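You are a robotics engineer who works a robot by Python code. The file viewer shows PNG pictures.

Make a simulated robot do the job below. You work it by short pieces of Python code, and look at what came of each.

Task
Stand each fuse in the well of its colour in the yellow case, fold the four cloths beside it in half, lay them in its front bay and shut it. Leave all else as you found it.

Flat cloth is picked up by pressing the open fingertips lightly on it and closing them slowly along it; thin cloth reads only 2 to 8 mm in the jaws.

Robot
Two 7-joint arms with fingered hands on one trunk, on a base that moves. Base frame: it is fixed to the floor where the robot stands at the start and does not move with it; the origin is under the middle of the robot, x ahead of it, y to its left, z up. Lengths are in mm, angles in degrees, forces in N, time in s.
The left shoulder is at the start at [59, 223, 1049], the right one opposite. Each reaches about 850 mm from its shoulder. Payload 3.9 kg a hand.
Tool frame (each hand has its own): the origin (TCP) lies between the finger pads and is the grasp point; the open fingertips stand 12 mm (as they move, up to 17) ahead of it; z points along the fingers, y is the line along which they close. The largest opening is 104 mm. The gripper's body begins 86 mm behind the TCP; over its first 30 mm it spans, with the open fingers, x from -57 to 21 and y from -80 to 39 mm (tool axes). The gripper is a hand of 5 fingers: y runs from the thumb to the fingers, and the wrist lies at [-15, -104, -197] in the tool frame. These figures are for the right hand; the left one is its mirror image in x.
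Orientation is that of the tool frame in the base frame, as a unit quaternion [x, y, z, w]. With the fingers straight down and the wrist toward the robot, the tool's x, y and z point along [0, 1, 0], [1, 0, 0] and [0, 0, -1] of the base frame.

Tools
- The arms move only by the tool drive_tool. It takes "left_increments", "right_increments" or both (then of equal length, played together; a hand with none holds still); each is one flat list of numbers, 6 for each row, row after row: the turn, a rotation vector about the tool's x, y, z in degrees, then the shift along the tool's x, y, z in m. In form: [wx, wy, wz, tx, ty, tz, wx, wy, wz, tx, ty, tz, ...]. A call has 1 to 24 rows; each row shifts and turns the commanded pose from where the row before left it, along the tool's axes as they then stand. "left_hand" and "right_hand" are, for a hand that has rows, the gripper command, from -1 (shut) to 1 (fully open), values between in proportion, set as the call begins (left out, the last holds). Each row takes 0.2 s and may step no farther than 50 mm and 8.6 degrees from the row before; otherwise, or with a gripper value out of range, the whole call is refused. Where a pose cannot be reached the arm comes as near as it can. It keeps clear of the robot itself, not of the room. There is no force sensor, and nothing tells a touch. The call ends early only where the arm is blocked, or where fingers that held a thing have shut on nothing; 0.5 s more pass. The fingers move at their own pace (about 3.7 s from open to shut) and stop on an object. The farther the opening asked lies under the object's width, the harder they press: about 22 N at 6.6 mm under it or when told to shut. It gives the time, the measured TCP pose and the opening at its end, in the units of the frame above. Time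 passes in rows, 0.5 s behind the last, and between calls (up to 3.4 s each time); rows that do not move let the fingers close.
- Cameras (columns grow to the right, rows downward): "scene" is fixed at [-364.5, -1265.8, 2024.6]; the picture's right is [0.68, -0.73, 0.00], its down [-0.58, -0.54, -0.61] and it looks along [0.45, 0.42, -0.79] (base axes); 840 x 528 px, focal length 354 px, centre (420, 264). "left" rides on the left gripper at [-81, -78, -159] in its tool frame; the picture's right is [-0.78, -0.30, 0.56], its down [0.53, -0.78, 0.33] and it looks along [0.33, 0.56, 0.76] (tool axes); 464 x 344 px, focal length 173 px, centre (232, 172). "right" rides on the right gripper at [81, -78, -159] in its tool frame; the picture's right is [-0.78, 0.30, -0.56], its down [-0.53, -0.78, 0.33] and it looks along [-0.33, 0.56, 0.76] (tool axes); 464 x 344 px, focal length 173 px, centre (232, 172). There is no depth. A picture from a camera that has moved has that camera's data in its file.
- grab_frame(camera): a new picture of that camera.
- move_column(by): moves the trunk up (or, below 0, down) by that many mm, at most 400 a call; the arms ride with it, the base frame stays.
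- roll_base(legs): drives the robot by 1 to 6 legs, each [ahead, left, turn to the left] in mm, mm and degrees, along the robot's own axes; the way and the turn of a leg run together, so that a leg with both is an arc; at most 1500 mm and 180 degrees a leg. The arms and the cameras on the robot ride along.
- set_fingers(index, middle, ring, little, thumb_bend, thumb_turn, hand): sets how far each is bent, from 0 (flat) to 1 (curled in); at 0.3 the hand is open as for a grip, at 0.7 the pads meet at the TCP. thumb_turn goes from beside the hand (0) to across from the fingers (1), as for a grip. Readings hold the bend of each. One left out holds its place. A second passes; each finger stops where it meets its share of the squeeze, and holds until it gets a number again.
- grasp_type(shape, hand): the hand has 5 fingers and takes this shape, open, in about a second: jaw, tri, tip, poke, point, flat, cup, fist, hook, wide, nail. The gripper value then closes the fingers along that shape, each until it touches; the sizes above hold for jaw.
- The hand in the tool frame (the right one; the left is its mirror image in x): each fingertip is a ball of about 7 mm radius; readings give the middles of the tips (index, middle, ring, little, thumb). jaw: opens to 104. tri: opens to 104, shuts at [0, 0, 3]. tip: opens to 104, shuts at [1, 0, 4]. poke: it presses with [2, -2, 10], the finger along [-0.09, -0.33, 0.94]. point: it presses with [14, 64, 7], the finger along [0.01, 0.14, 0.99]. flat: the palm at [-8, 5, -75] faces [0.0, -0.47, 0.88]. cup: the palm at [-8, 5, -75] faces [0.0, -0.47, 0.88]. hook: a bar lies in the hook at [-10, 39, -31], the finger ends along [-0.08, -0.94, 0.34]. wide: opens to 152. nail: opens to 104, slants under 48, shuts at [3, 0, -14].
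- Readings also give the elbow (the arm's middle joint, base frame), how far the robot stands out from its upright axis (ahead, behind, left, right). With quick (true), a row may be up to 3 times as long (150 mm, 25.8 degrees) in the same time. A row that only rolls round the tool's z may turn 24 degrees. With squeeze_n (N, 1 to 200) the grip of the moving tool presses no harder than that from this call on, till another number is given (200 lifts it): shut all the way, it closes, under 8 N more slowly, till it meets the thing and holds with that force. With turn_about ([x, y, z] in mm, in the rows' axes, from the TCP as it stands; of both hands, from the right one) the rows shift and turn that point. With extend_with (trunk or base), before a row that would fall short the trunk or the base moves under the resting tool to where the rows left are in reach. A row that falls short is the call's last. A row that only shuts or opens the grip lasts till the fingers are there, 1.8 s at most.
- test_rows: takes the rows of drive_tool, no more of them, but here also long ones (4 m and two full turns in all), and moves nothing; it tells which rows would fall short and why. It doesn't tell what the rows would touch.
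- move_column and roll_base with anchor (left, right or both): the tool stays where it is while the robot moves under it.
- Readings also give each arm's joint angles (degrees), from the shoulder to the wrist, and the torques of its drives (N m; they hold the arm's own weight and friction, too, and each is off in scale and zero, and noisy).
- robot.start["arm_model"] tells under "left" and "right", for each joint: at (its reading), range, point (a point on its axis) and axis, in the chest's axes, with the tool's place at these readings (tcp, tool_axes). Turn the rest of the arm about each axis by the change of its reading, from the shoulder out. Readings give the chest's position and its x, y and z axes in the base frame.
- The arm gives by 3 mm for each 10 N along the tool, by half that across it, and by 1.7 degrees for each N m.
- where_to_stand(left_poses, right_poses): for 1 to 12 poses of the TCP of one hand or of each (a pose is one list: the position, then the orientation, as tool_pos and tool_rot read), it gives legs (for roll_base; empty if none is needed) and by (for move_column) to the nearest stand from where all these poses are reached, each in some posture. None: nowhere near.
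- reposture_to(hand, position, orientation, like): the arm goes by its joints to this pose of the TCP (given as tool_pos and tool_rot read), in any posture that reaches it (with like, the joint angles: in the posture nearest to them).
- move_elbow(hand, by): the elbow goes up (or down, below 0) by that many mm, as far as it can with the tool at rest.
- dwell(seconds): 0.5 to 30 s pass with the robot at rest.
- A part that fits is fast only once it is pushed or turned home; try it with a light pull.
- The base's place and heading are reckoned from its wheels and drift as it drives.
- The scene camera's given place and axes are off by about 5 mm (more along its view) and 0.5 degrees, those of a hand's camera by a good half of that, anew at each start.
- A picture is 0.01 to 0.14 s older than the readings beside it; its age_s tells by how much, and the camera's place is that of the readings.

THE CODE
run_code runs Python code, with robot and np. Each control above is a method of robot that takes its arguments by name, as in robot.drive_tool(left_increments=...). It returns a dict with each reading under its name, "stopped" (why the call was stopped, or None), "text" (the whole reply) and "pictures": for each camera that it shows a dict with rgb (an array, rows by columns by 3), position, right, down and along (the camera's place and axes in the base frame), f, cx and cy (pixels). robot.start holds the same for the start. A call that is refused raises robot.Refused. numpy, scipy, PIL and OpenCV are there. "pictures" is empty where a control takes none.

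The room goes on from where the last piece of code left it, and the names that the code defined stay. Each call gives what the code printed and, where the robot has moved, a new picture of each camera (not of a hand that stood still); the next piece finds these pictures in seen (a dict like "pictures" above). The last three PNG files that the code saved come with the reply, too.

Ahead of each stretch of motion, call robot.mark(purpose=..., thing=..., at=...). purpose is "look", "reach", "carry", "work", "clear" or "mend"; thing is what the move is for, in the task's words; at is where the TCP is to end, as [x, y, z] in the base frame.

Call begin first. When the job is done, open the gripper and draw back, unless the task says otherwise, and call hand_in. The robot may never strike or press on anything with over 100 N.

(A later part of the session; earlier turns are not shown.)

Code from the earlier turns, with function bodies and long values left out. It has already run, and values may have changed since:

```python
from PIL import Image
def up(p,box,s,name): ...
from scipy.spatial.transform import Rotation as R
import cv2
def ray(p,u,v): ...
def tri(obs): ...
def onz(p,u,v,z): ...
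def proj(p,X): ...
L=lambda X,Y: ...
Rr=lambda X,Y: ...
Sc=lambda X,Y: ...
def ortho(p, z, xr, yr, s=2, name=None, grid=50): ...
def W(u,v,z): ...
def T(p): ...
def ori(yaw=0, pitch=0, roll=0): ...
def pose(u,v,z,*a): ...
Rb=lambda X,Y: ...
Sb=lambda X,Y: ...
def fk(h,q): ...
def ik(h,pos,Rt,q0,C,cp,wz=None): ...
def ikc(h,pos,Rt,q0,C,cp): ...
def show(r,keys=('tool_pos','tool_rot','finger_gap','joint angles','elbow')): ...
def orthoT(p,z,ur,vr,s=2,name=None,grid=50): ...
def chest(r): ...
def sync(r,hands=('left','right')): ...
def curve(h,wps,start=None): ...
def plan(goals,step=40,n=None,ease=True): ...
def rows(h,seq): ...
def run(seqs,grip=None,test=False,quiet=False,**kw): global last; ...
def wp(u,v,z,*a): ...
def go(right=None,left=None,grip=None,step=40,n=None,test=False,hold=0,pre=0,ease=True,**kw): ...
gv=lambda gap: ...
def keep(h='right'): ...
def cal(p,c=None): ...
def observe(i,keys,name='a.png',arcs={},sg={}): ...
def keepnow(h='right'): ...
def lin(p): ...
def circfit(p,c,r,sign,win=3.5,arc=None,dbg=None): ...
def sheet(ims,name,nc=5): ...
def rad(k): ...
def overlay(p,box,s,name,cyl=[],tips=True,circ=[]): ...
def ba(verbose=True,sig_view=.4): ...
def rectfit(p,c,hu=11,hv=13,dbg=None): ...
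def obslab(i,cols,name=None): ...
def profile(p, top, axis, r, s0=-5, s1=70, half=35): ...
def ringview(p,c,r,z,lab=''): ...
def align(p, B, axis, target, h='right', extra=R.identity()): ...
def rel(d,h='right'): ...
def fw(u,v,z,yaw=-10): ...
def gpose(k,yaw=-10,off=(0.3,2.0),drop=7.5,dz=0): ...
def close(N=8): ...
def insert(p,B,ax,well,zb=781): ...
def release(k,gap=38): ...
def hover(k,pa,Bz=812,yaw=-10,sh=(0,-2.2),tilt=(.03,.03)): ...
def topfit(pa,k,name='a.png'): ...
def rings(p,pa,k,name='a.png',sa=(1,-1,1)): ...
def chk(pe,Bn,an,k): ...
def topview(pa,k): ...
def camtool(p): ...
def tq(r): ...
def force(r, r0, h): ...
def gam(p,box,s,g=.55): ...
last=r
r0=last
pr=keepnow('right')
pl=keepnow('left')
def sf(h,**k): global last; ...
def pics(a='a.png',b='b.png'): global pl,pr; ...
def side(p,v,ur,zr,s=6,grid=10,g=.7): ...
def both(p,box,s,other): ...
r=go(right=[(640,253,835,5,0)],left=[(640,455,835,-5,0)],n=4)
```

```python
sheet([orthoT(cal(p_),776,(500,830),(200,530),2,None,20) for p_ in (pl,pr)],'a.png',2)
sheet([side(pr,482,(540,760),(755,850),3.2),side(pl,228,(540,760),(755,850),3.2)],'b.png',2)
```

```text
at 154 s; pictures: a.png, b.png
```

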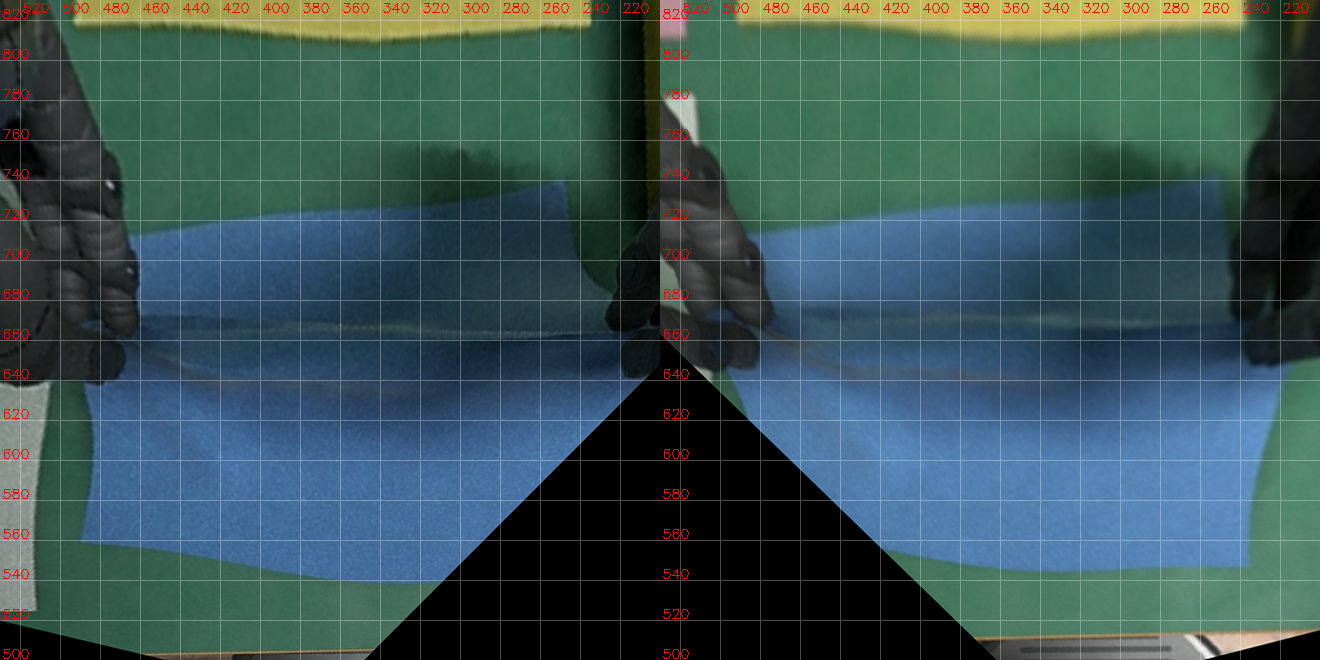

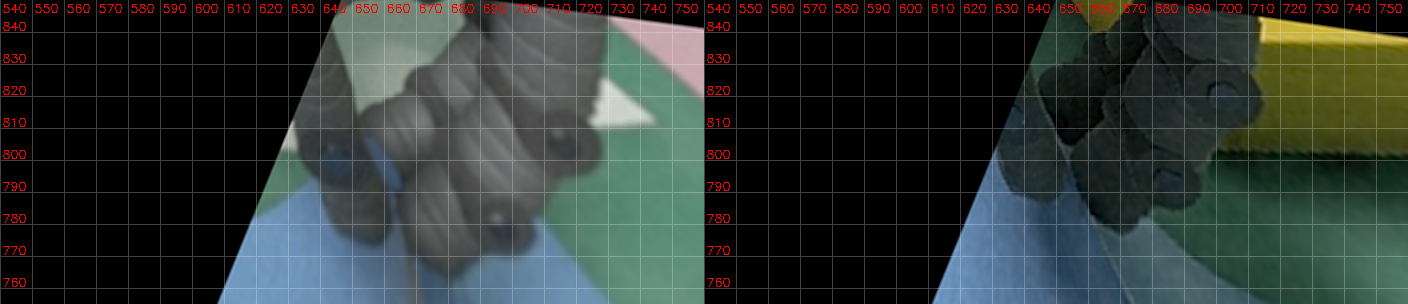

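```python
robot.mark(purpose='carry',thing='blue cloth',at=list(W(850,-38,805)))
g=dict(right=[(648,250,890,5),(660,200,922,5),(665,-38,922,5)],left=[(648,452,890,-5),(660,402,922,-5),(665,164,922,-5)])
r=go(**g,step=30,test=True)
if 'every row' in r['text']:
    r=go(**g,step=30);tq(r);pr=keepnow('right');pl=keepnow('left')
    Image.fromarray(gam(pl,(170,0,464,344),3,.8)).save('a.png');Image.fromarray(gam(pr,(0,0,300,344),3,.8)).save('b.png')
    ps=robot.grab_frame(camera='scene')['pictures']['scene'];Image.fromarray(gam(ps,(280,100,400,200),9,.8)).save('c.png')
```

```text
13 rows: every row is in reach
left fingertips at the last pose, as now bent (base frame): [[582.0, 367.0, 918.0], [577.0, 384.0, 919.0], [554.0, 391.0, 968.0], [553.0, 401.0, 973.0], [566.0, 370.0, 917.0]]
right fingertips at the last pose, as now bent (base frame): [[643.0, 188.0, 919.0], [650.0, 174.0, 920.0], [636.0, 152.0, 969.0], [641.0, 144.0, 974.0], [632.0, 178.0, 917.0]]
left t 157.9 T [665.  163.7 919.4] err [ 0.  -0.3 -2.6] 0.42 gap 0.4 q [110.   0. -84. 103.  64. -98.  95.] elb [ 611.  487. 1098.]
right t 157.9 T [665.6 -38.1 921. ] err [ 0.6 -0.1 -1. ] 0.08 gap 0.8 q [  98.   83.  -71.  130. -104.   76. -136.] elb [ 351. -267. 1047.]
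torq L [15.6, 0.62, 7.23, -1.11, -0.72, 0.07, -0.04] R [5.18, -0.29, 3.93, -1.15, -0.6, -0.42, -0.01]
tips L [[-6.2, 4.4, 2.2], [10.9, 3.9, 0.6], [24.3, -16.1, -48.2], [33.8, -15.5, -52.9], [-0.1, -9.7, 2.3]] 
tips R [[6.9, 6.0, 1.8], [-9.4, 4.8, 0.9], [-24.5, -15.9, -48.1], [-33.6, -14.8, -53.5], [1.5, -10.5, 3.9]]
at 158 s; pictures: scene, right, left, a.png, b.png, c.png
```

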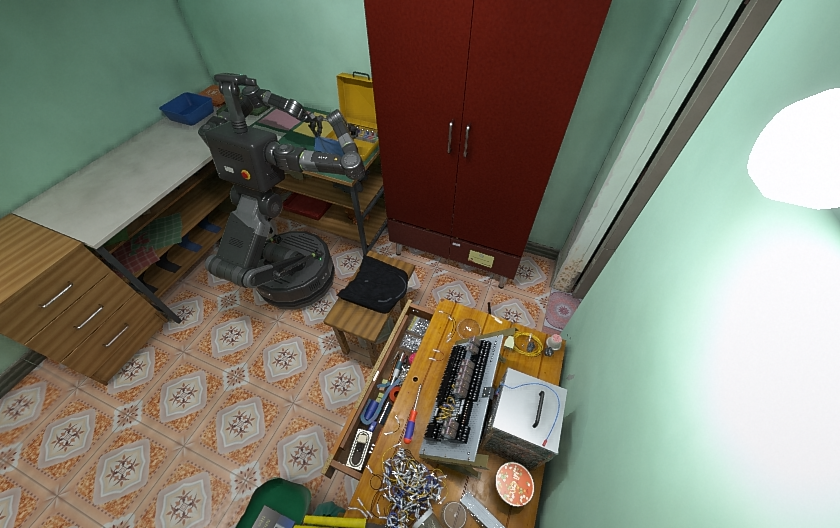

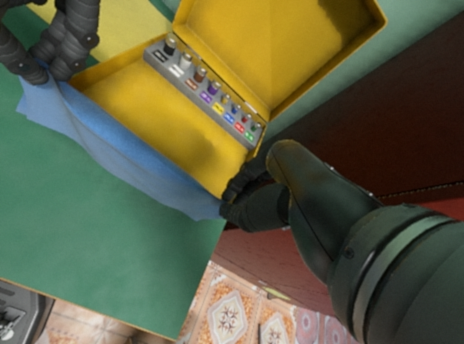

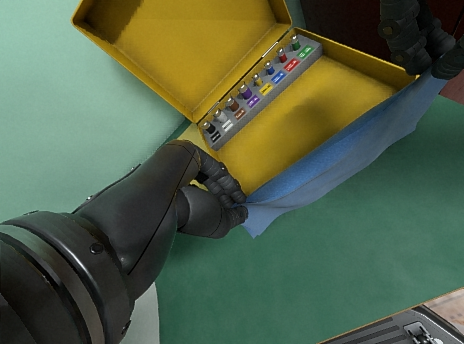

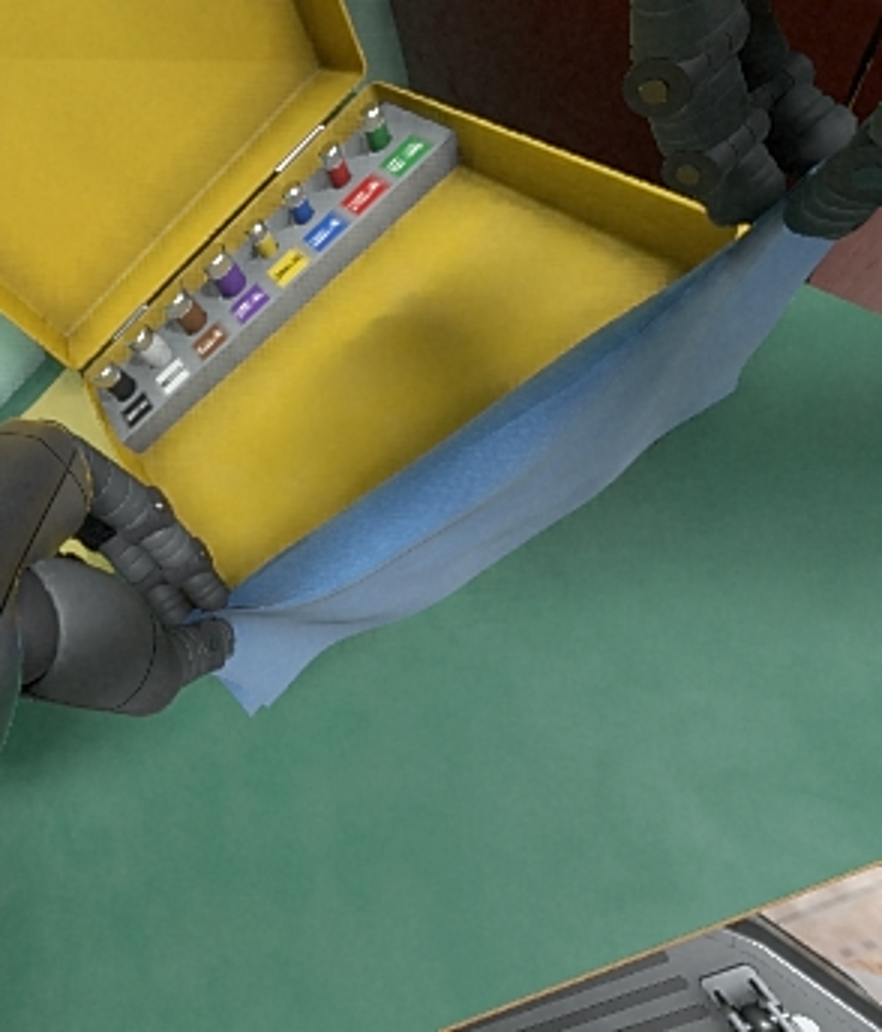

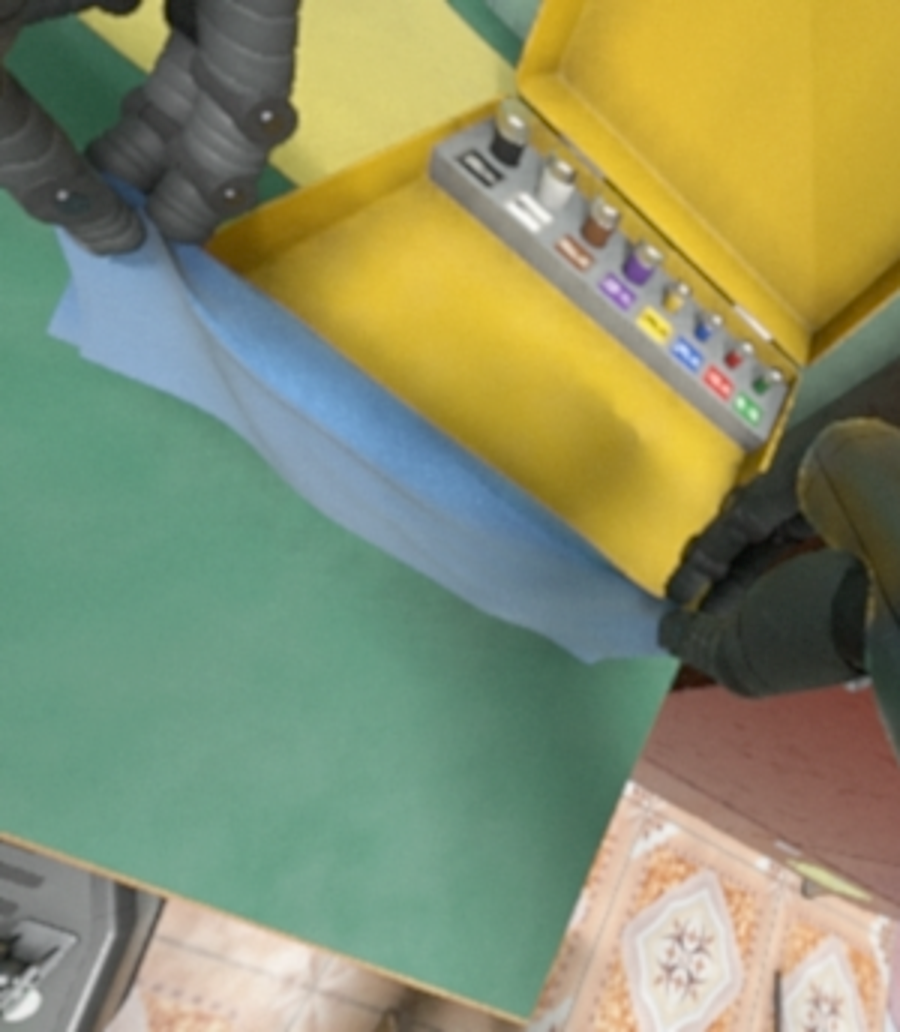

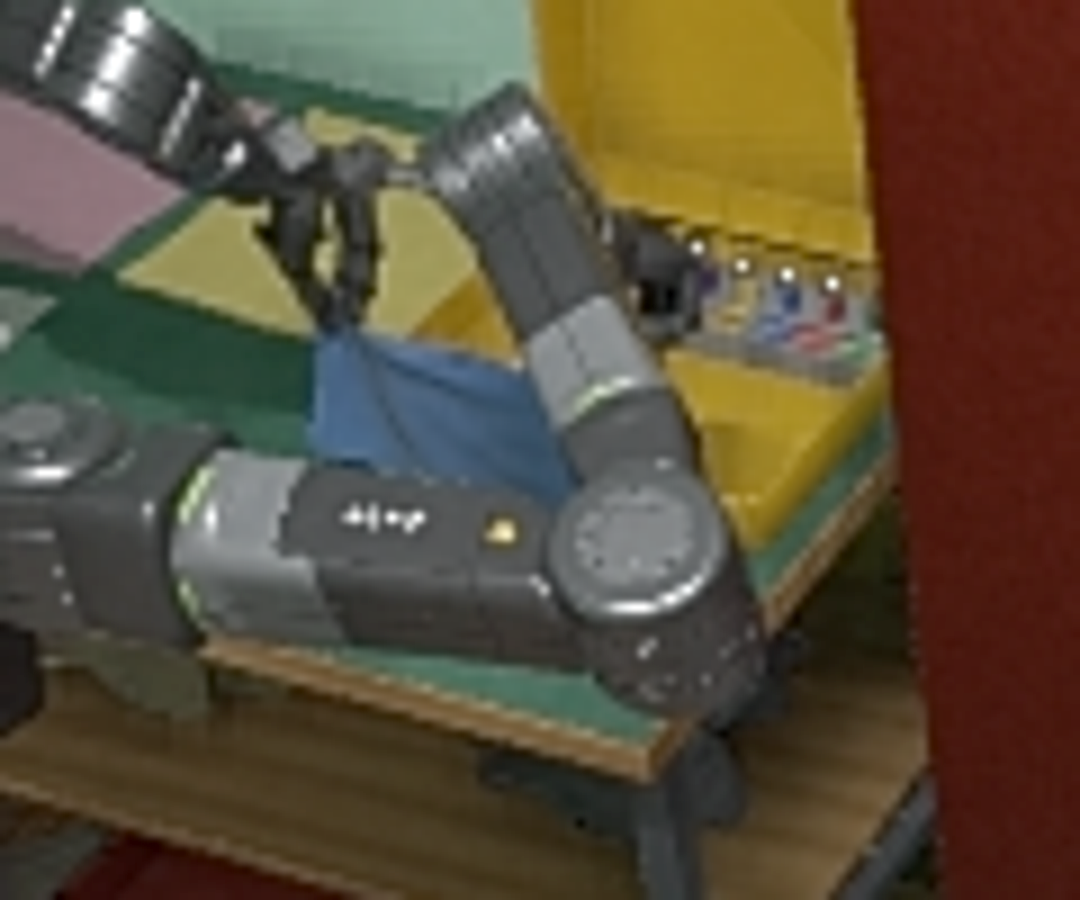

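```python
def two(pts,vr,vl,yaw=5,du=0):
    return dict(right=[(u+du,vr,z,yaw,p) for u,z,p in pts],left=[(u,vl,z+1.5,-yaw,p) for u,z,p in pts])
g=two([(712,897,0),(762,862,0),(812,828,-3),(850,809,-6)],-38,164,du=3)
r=go(**g,step=22,test=True)
if 'every row' in r['text']:
    r=go(**g,step=22);tq(r);pr=keepnow('right');pl=keepnow('left')
    Image.fromarray(gam(pl,(170,0,464,344),3,.8)).save('a.png');Image.fromarray(gam(pr,(0,0,300,344),3,.8)).save('b.png')
    sheet([orthoT(cal(p_),785,(690,960),(-110,240),2,None,20) for p_ in (pl,pr)],'c.png',2)
```

```text
11 rows: every row is in reach
left fingertips at the last pose, as now bent (base frame): [[756.0, 428.0, 806.0], [751.0, 444.0, 807.0], [734.0, 453.0, 858.0], [733.0, 463.0, 863.0], [740.0, 430.0, 806.0]]
right fingertips at the last pose, as now bent (base frame): [[821.0, 250.0, 806.0], [828.0, 235.0, 807.0], [819.0, 216.0, 858.0], [824.0, 207.0, 863.0], [809.0, 239.0, 806.0]]
left t 161.0 T [850.  165.1 808.1] err [-0.   1.1 -2.4] 0.2 gap 0.4 q [ 97.  -6. -90.  58.  60. -73.  63.] elb [ 611.  451. 1025.]
right t 161.0 T [853.2 -37.  808.1] err [ 0.2  1.  -0.9] 0.3 gap 0.8 q [  90.   54.  -79.   85. -111.   64. -151.] elb [ 499. -196. 1010.]
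torq L [19.8, -0.46, 5.88, 0.36, -0.66, 0.5, -0.02] R [10.91, 1.76, 5.09, -0.05, -0.38, -0.42, 0.01]
tips L [[-6.2, 4.4, 2.2], [10.9, 3.9, 0.6], [24.3, -16.1, -48.2], [33.8, -15.5, -52.9], [-0.1, -9.7, 2.3]] 
tips R [[6.9, 6.0, 1.8], [-9.4, 4.8, 0.9], [-24.5, -15.9, -48.1], [-33.6, -14.8, -53.5], [1.5, -10.5, 3.9]]
at 161 s; pictures: scene, right, left, a.png, b.png, c.png
```

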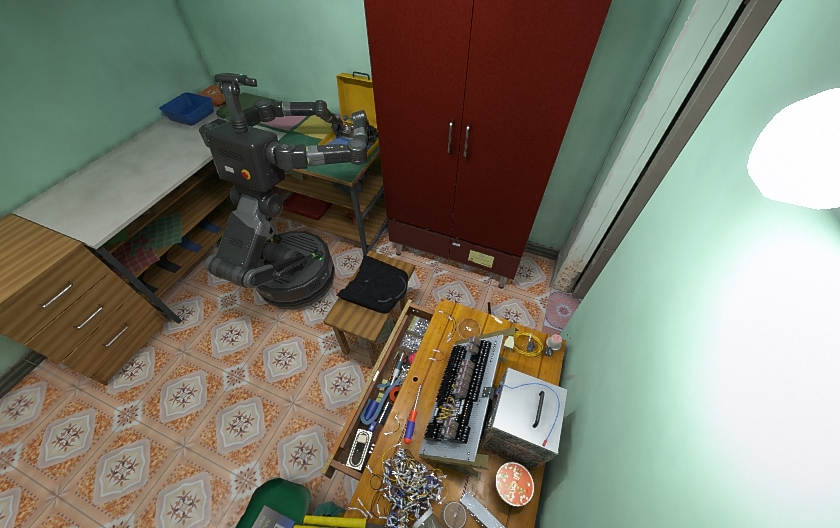

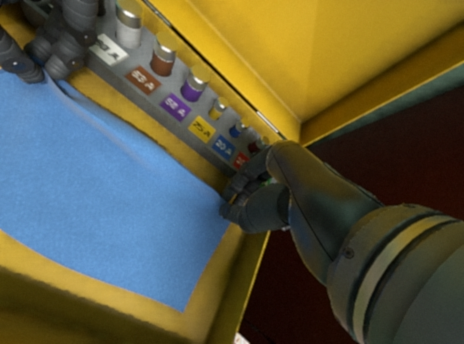

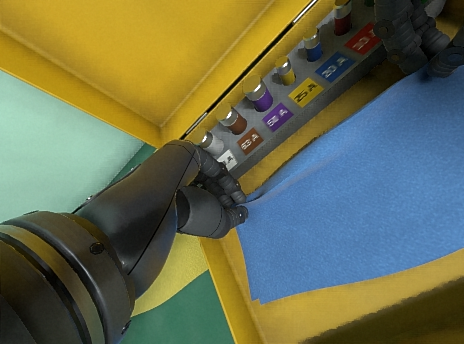

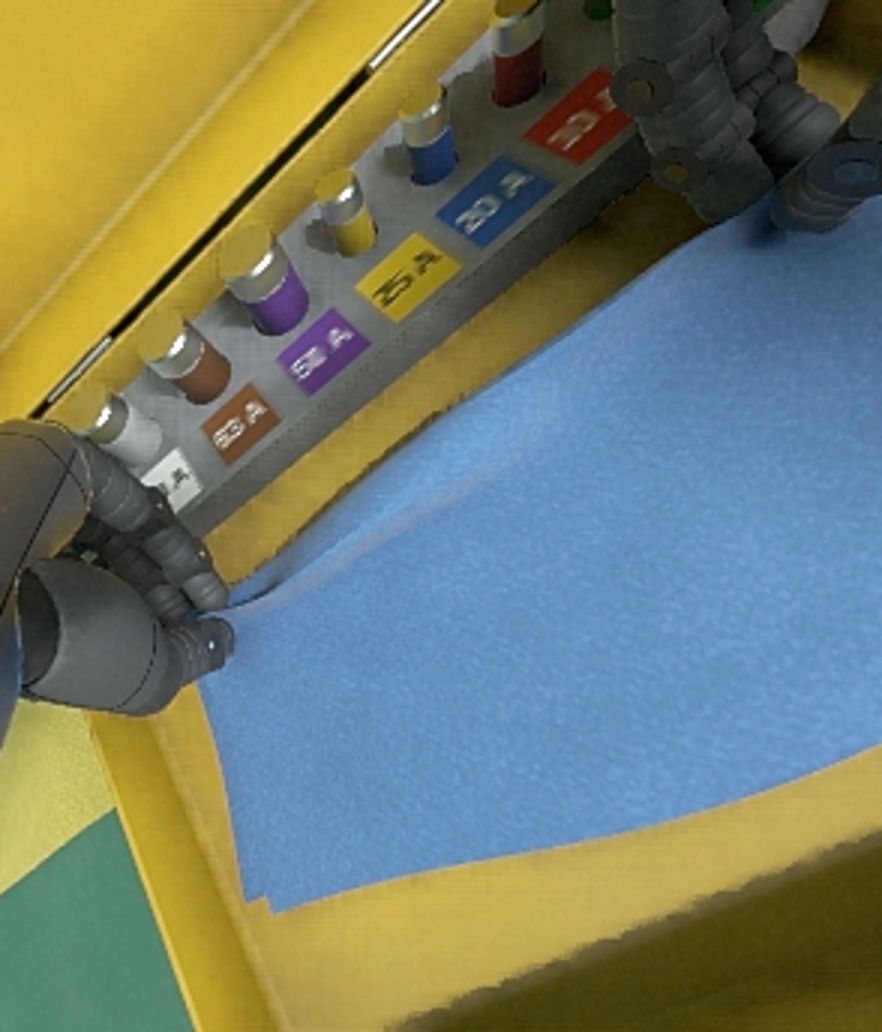

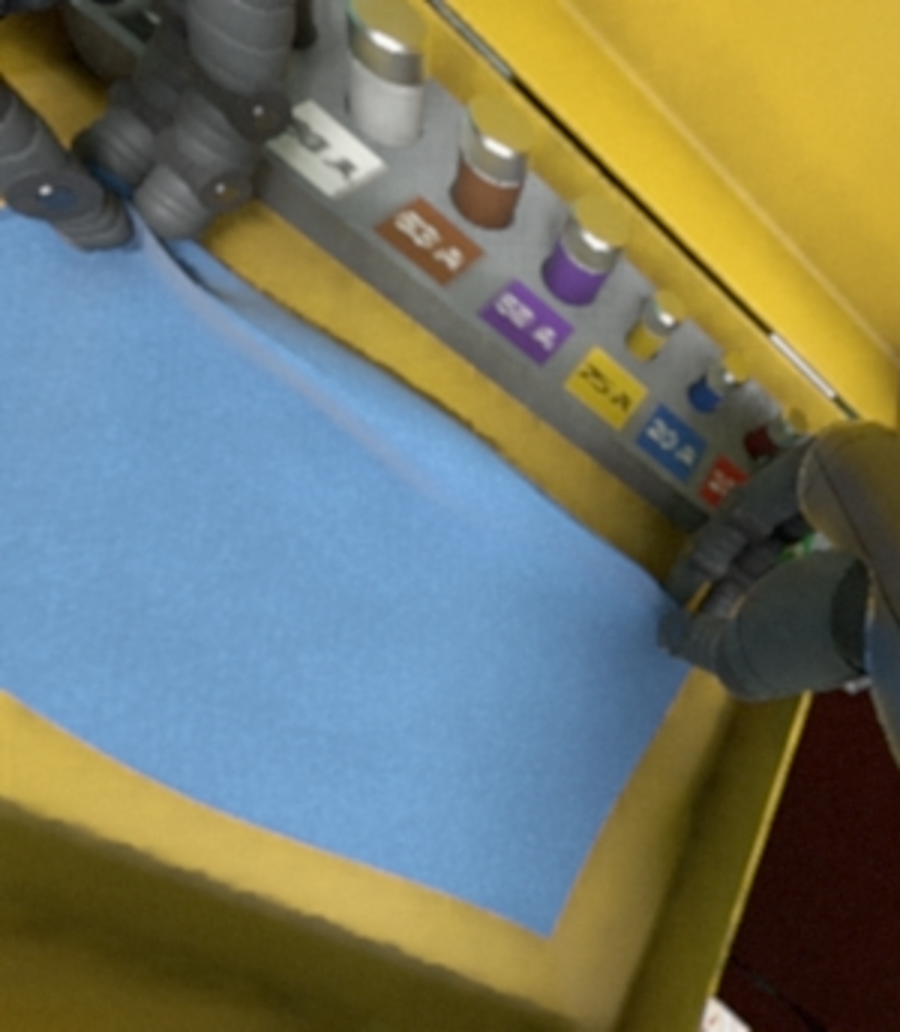

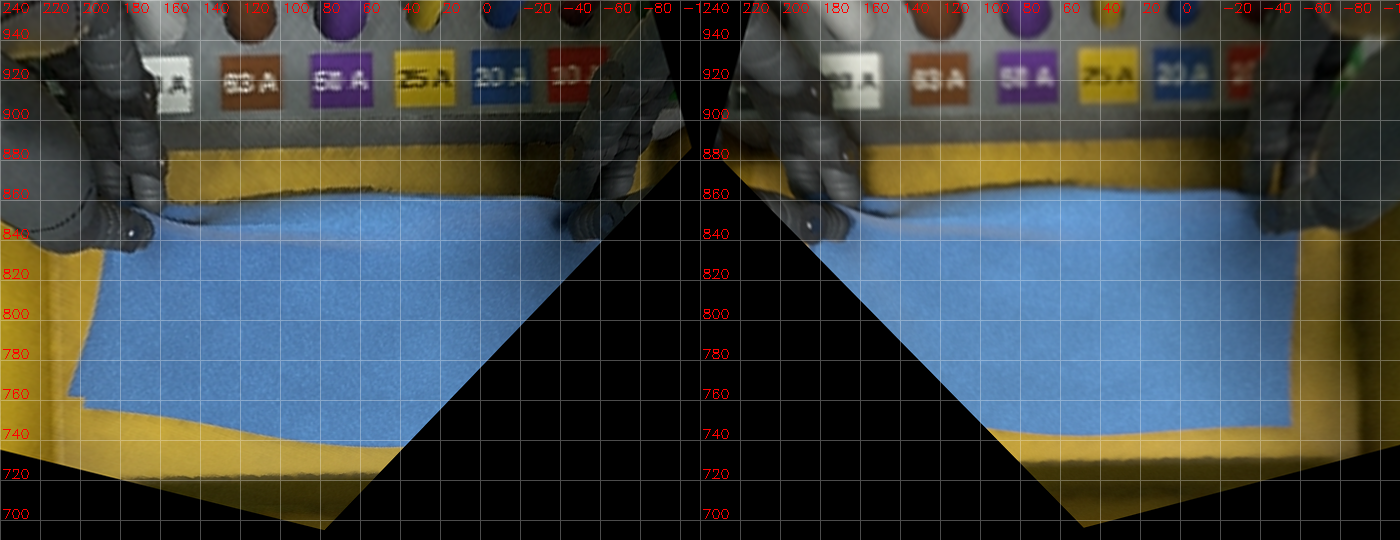

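```python
robot.mark(purpose='clear',thing='blue cloth',at=list(W(850,-38,865)))
r=sf('right',index=.54,middle=.54,thumb_bend=.66)
r=sf('left',index=.54,middle=.54,thumb_bend=.66)
r=go(right=[(851,-36,835,5,-4),(835,0,875,5,0)],left=[(848,166,836,-5,-4),(835,202,876,-5,0)],step=26)
pr=keepnow('right');pl=keepnow('left')
sheet([orthoT(cal(p_),785,(690,960),(-110,240),2,None,20) for p_ in (pl,pr)],'c.png',2)
Image.fromarray(gam(pl,(170,0,464,344),3,.8)).save('a.png')
```

```text
right 162.2 None [0.56, 0.64, 0.92, 0.92, 0.64, 1.0] [[5.1, 25.6, 3.4], [-11.0, 16.5, 2.1], [-24.5, -15.9, -48.1], [-33.6, -14.8, -53.5], [-0.8, -14.2, 2.9]] 25.2
left 163.6 None [0.55, 0.64, 0.92, 0.92, 0.66, 1.0] [[-5.5, 26.3, 3.8], [10.6, 15.5, 3.6], [24.3, -16.1, -48.2], [33.8, -15.5, -52.9], [-0.7, -15.0, 3.3]] 26.4
left t 165.1 T [834.7 202.9 874. ] err [-0.3  0.9 -2. ] 0.21 gap 26.8 q [102.   4. -87.  76.  57. -79.  69.] elb [ 615.  508. 1056.]
right t 165.1 T [ 8.349e+02 -5.000e-01  8.748e+02] err [-0.1 -0.5 -0.2] 0.29 gap 27.0 q [  95.   56.  -77.   98. -115.   69. -141.] elb [ 490. -204. 1028.]
at 165 s; pictures: scene, right, left, c.png, a.png
```

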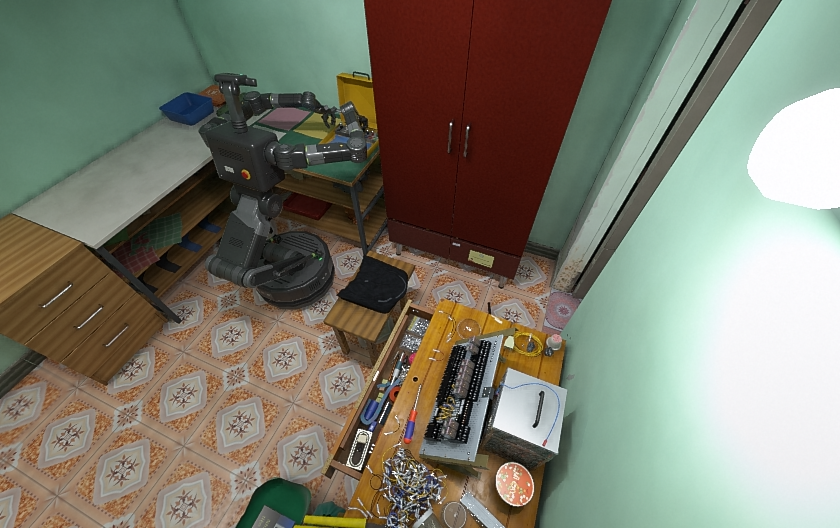

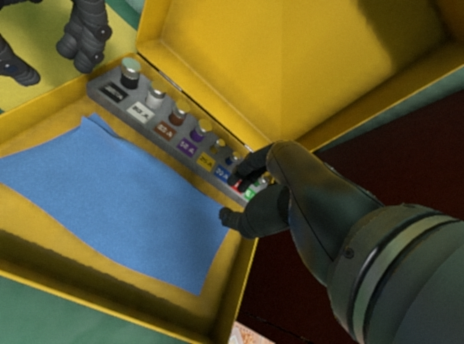

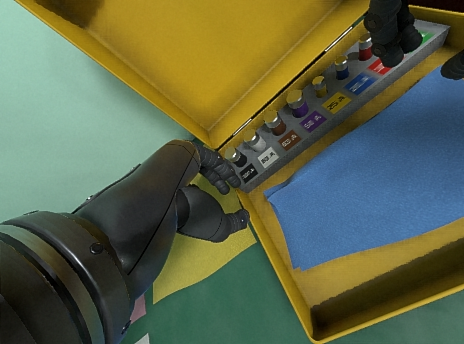

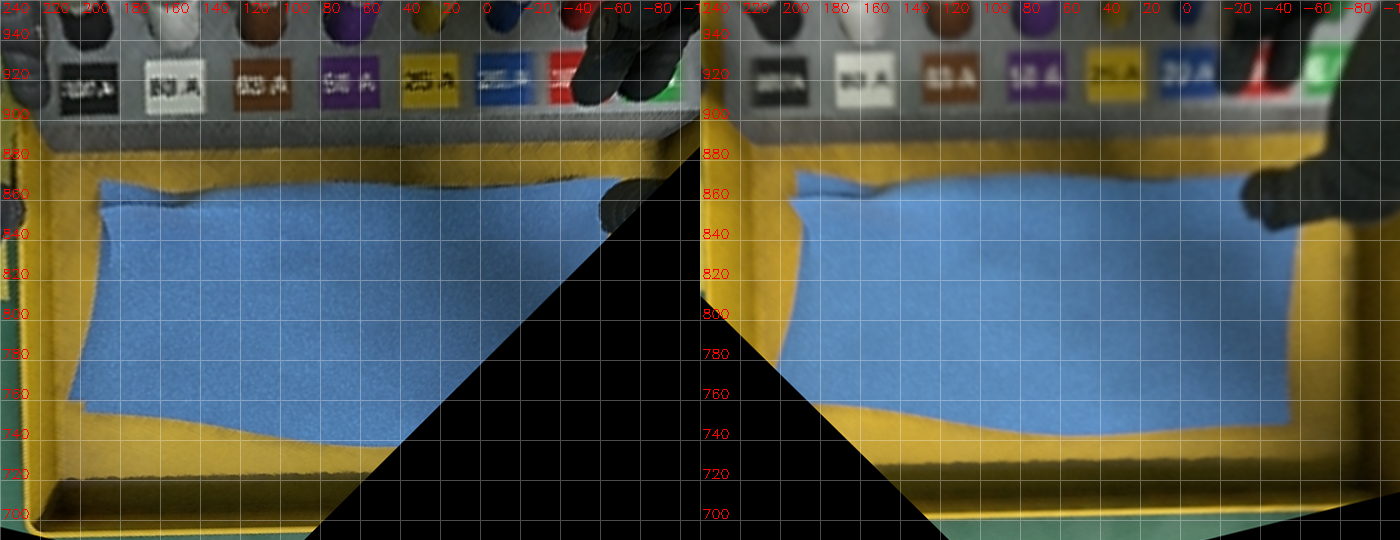

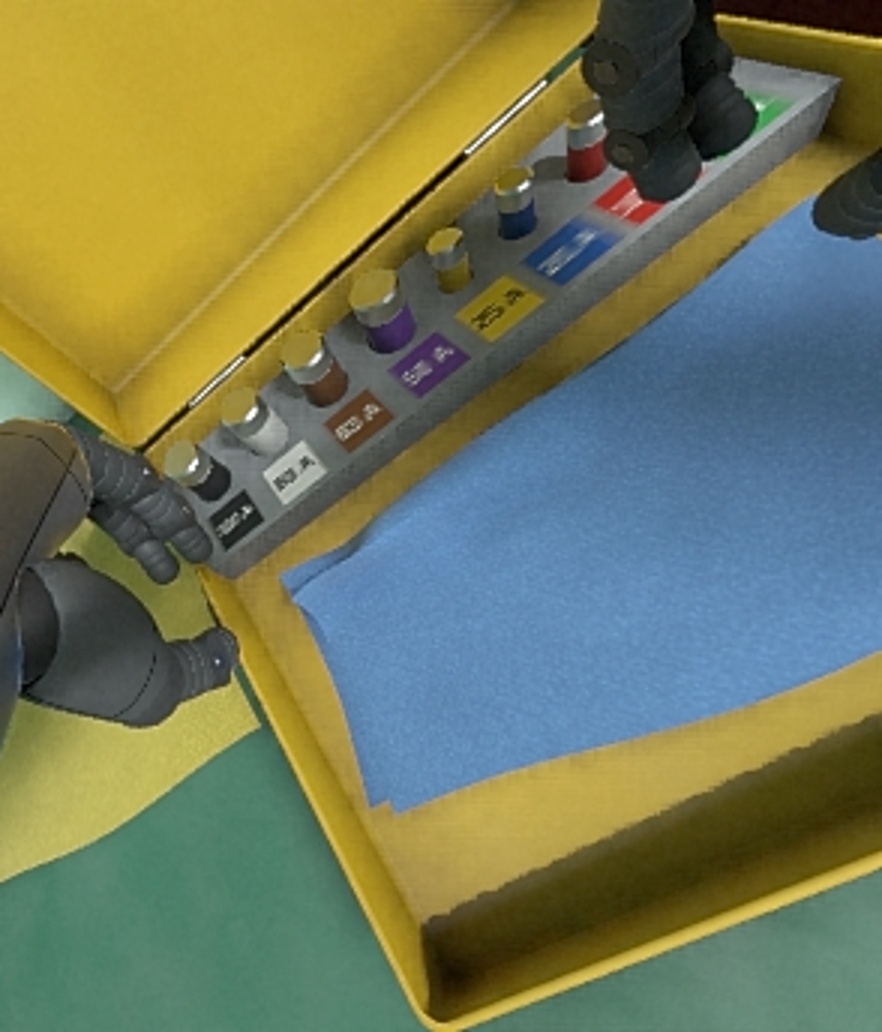

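```python
robot.mark(purpose='reach',thing='yellow cloth',at=list(W(925,268,792)))
r=sf('right',index=.36,middle=.36,thumb_bend=.68)
r=sf('left',index=.36,middle=.36,thumb_bend=.68)
g=dict(right=[(850,200,875,5,0),(905,266,850,5,-.3),(925,268,799,5,-.5)],left=[(850,402,875,-5,0),(905,467,850,-5,.3),(925,468,799,-5,.6)])
r=go(**g,step=36,test=True)
if 'every row' in r['text']:
    r=go(**g,step=36);tq(r);r0=r;pr=keepnow('right');pl=keepnow('left')
    sheet([orthoT(cal(pl),780,(780,1110),(200,530),2,None,20),orthoT(cal(pr),776,(780,1110),(200,530),2,None,20)],'c.png',2)
```

```text
right 166.2 None [0.36, 0.36, 0.92, 0.92, 0.68, 1.0] [[5.7, 49.6, 3.9], [-10.7, 50.9, 4.1], [-24.5, -15.9, -48.1], [-33.6, -14.8, -53.5], [-0.5, -10.8, 2.9]] 46.6
left 167.2 None [0.36, 0.36, 0.92, 0.92, 0.69, 1.0] [[-5.7, 49.4, 5.3], [10.5, 51.0, 4.1], [24.3, -16.1, -48.2], [33.8, -15.5, -52.9], [0.2, -11.2, 3.2]] 46.6
11 rows: every row is in reach
left fingertips at the last pose, as now bent (base frame): [[772.0, 751.0, 793.0], [768.0, 768.0, 794.0], [700.0, 764.0, 845.0], [698.0, 774.0, 850.0], [711.0, 742.0, 794.0]]
right fingertips at the last pose, as now bent (base frame): [[832.0, 581.0, 795.0], [838.0, 566.0, 795.0], [783.0, 527.0, 847.0], [788.0, 518.0, 852.0], [777.0, 551.0, 796.0]]
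left t 170.5 T [925.1 469.2 797.4] err [ 0.1  1.2 -1.6] 0.26 gap 47.2 q [ 93.  33. -87.  72.  61. -57.  41.] elb [ 569.  666. 1010.]
right t 170.5 T [926.  268.7 798.6] err [ 1.   0.7 -0.4] 0.18 gap 47.7 q [  92.   10.  -84.   60. -127.   66. -128.] elb [ 614.   23. 1001.]
torq L [20.27, -0.42, 7.36, 0.33, -0.47, 0.7, -0.03] R [14.01, 0.14, 4.08, 0.31, -0.51, -0.43, -0.06]
tips L [[-5.8, 50.9, 5.2], [10.5, 51.0, 4.1], [24.3, -16.1, -48.2], [33.8, -15.5, -52.9], [0.2, -11.2, 3.2]] 
tips R [[6.0, 51.5, 3.9], [-10.7, 50.9, 4.1], [-24.5, -15.9, -48.1], [-33.6, -14.8, -53.5], [-0.5, -10.8, 2.9]]
at 170 s; pictures: scene, right, left, c.png
```

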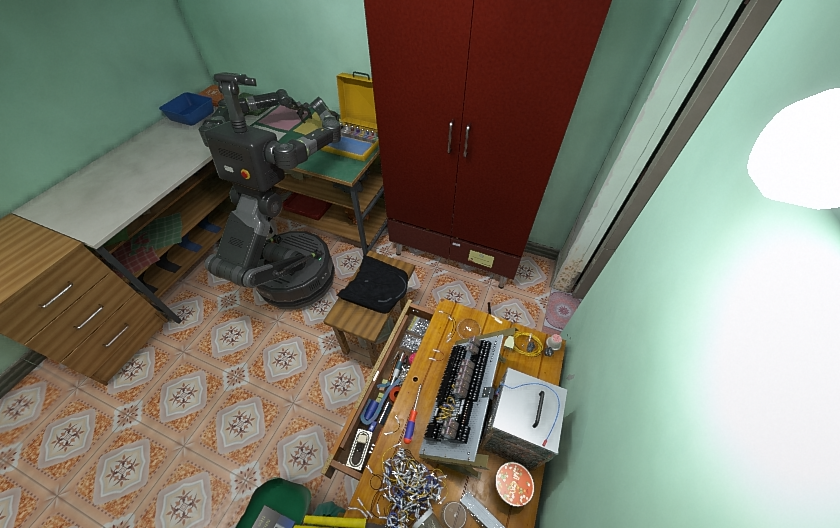

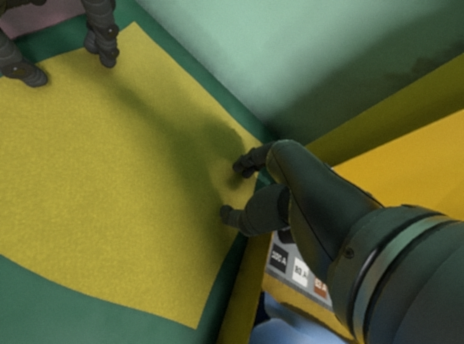

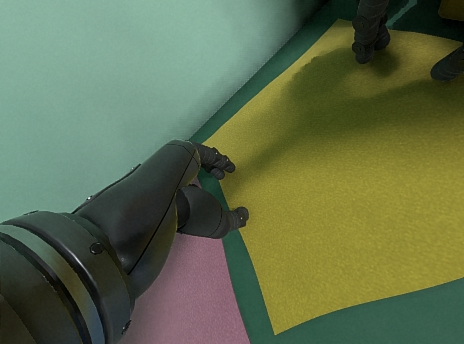

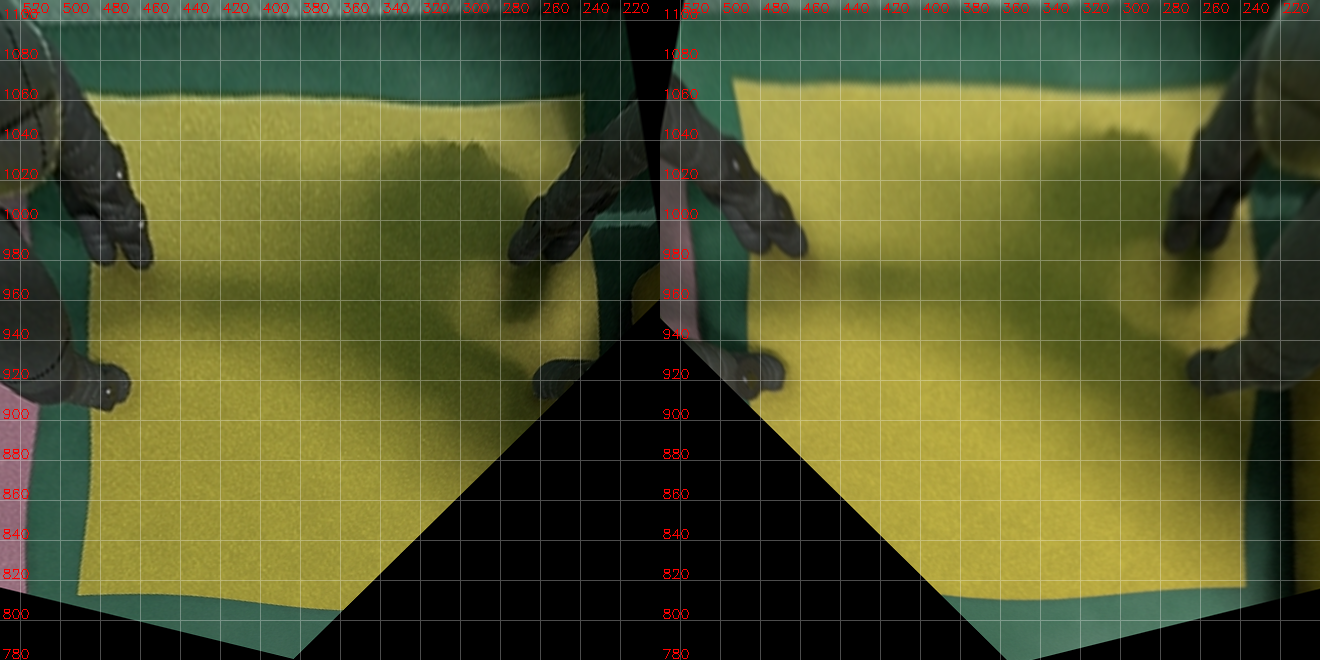

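```python
robot.mark(purpose='work',thing='yellow cloth',at=list(W(925,268,793)))
r=go(right=[(924,267.5,790.3,5,-.5)],left=[(925,466.5,791.3,-5,.6)],n=2);print(force(r,r0,'left'),force(r,r0,'right'))
r=sf('right',index=.5,middle=.5)
r=sf('left',index=.52,middle=.52)
def state(ur,vr):
    pics();tq(last);print(force(last,r0,'left'),force(last,r0,'right'),T(last['left_tool_pos']).round(1),T(last['right_tool_pos']).round(1))
    sheet([orthoT(cal(pl),780,ur,vr,2,None,20),orthoT(cal(pr),776,ur,vr,2,None,20)],'c.png',2)
state((780,1110),(200,530))
```

```text
left t 171.2 T [924.7 468.1 793.3] err [-0.3  1.6  2. ] 0.21 gap 46.9 q [ 92.  33. -87.  72.  60. -57.  41.] elb [ 569.  665. 1008.]
right t 171.2 T [924.6 268.3 792.7] err [0.6 0.8 2.4] 0.37 gap 47.5 q [  92.   10.  -84.   60. -128.   65. -128.] elb [614.  22. 998.]
[-1.5  1.   5.6] [ 0.2 -1.1  3. ]
right 172.3 None [0.5, 0.47, 0.92, 0.92, 0.67, 1.0] [[5.6, 32.8, 3.7], [-11.9, 38.9, 4.4], [-24.5, -15.9, -48.1], [-33.6, -14.8, -53.5], [-0.5, -10.8, 2.9]] 29.8
left 173.7 None [0.44, 0.52, 0.92, 0.92, 0.69, 1.0] [[-6.0, 39.5, 5.4], [10.8, 31.5, 3.7], [24.3, -16.1, -48.2], [33.8, -15.5, -52.9], [0.8, -11.2, 2.7]] 35.9
torq L [16.65, -0.23, 5.57, 0.53, -0.11, 0.39, -0.09] R [11.72, -0.17, 2.52, 0.83, 0.41, 0.16, -0.04]
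tips L [[-6.0, 39.5, 5.4], [10.8, 31.5, 3.7], [24.3, -16.1, -48.2], [33.8, -15.5, -52.9], [0.8, -11.2, 2.7]] 
tips R [[5.6, 32.8, 3.7], [-10.8, 36.6, 3.4], [-24.5, -15.9, -48.1], [-33.6, -14.8, -53.5], [-0.5, -10.8, 2.9]]
[ 1.2 -0.   4.9] [4.2 0.8 2.3] [925.5 467.7 793.4] [925.7 268.7 792.8]
at 174 s; pictures: scene, right, left, a.png, b.png, c.png
```

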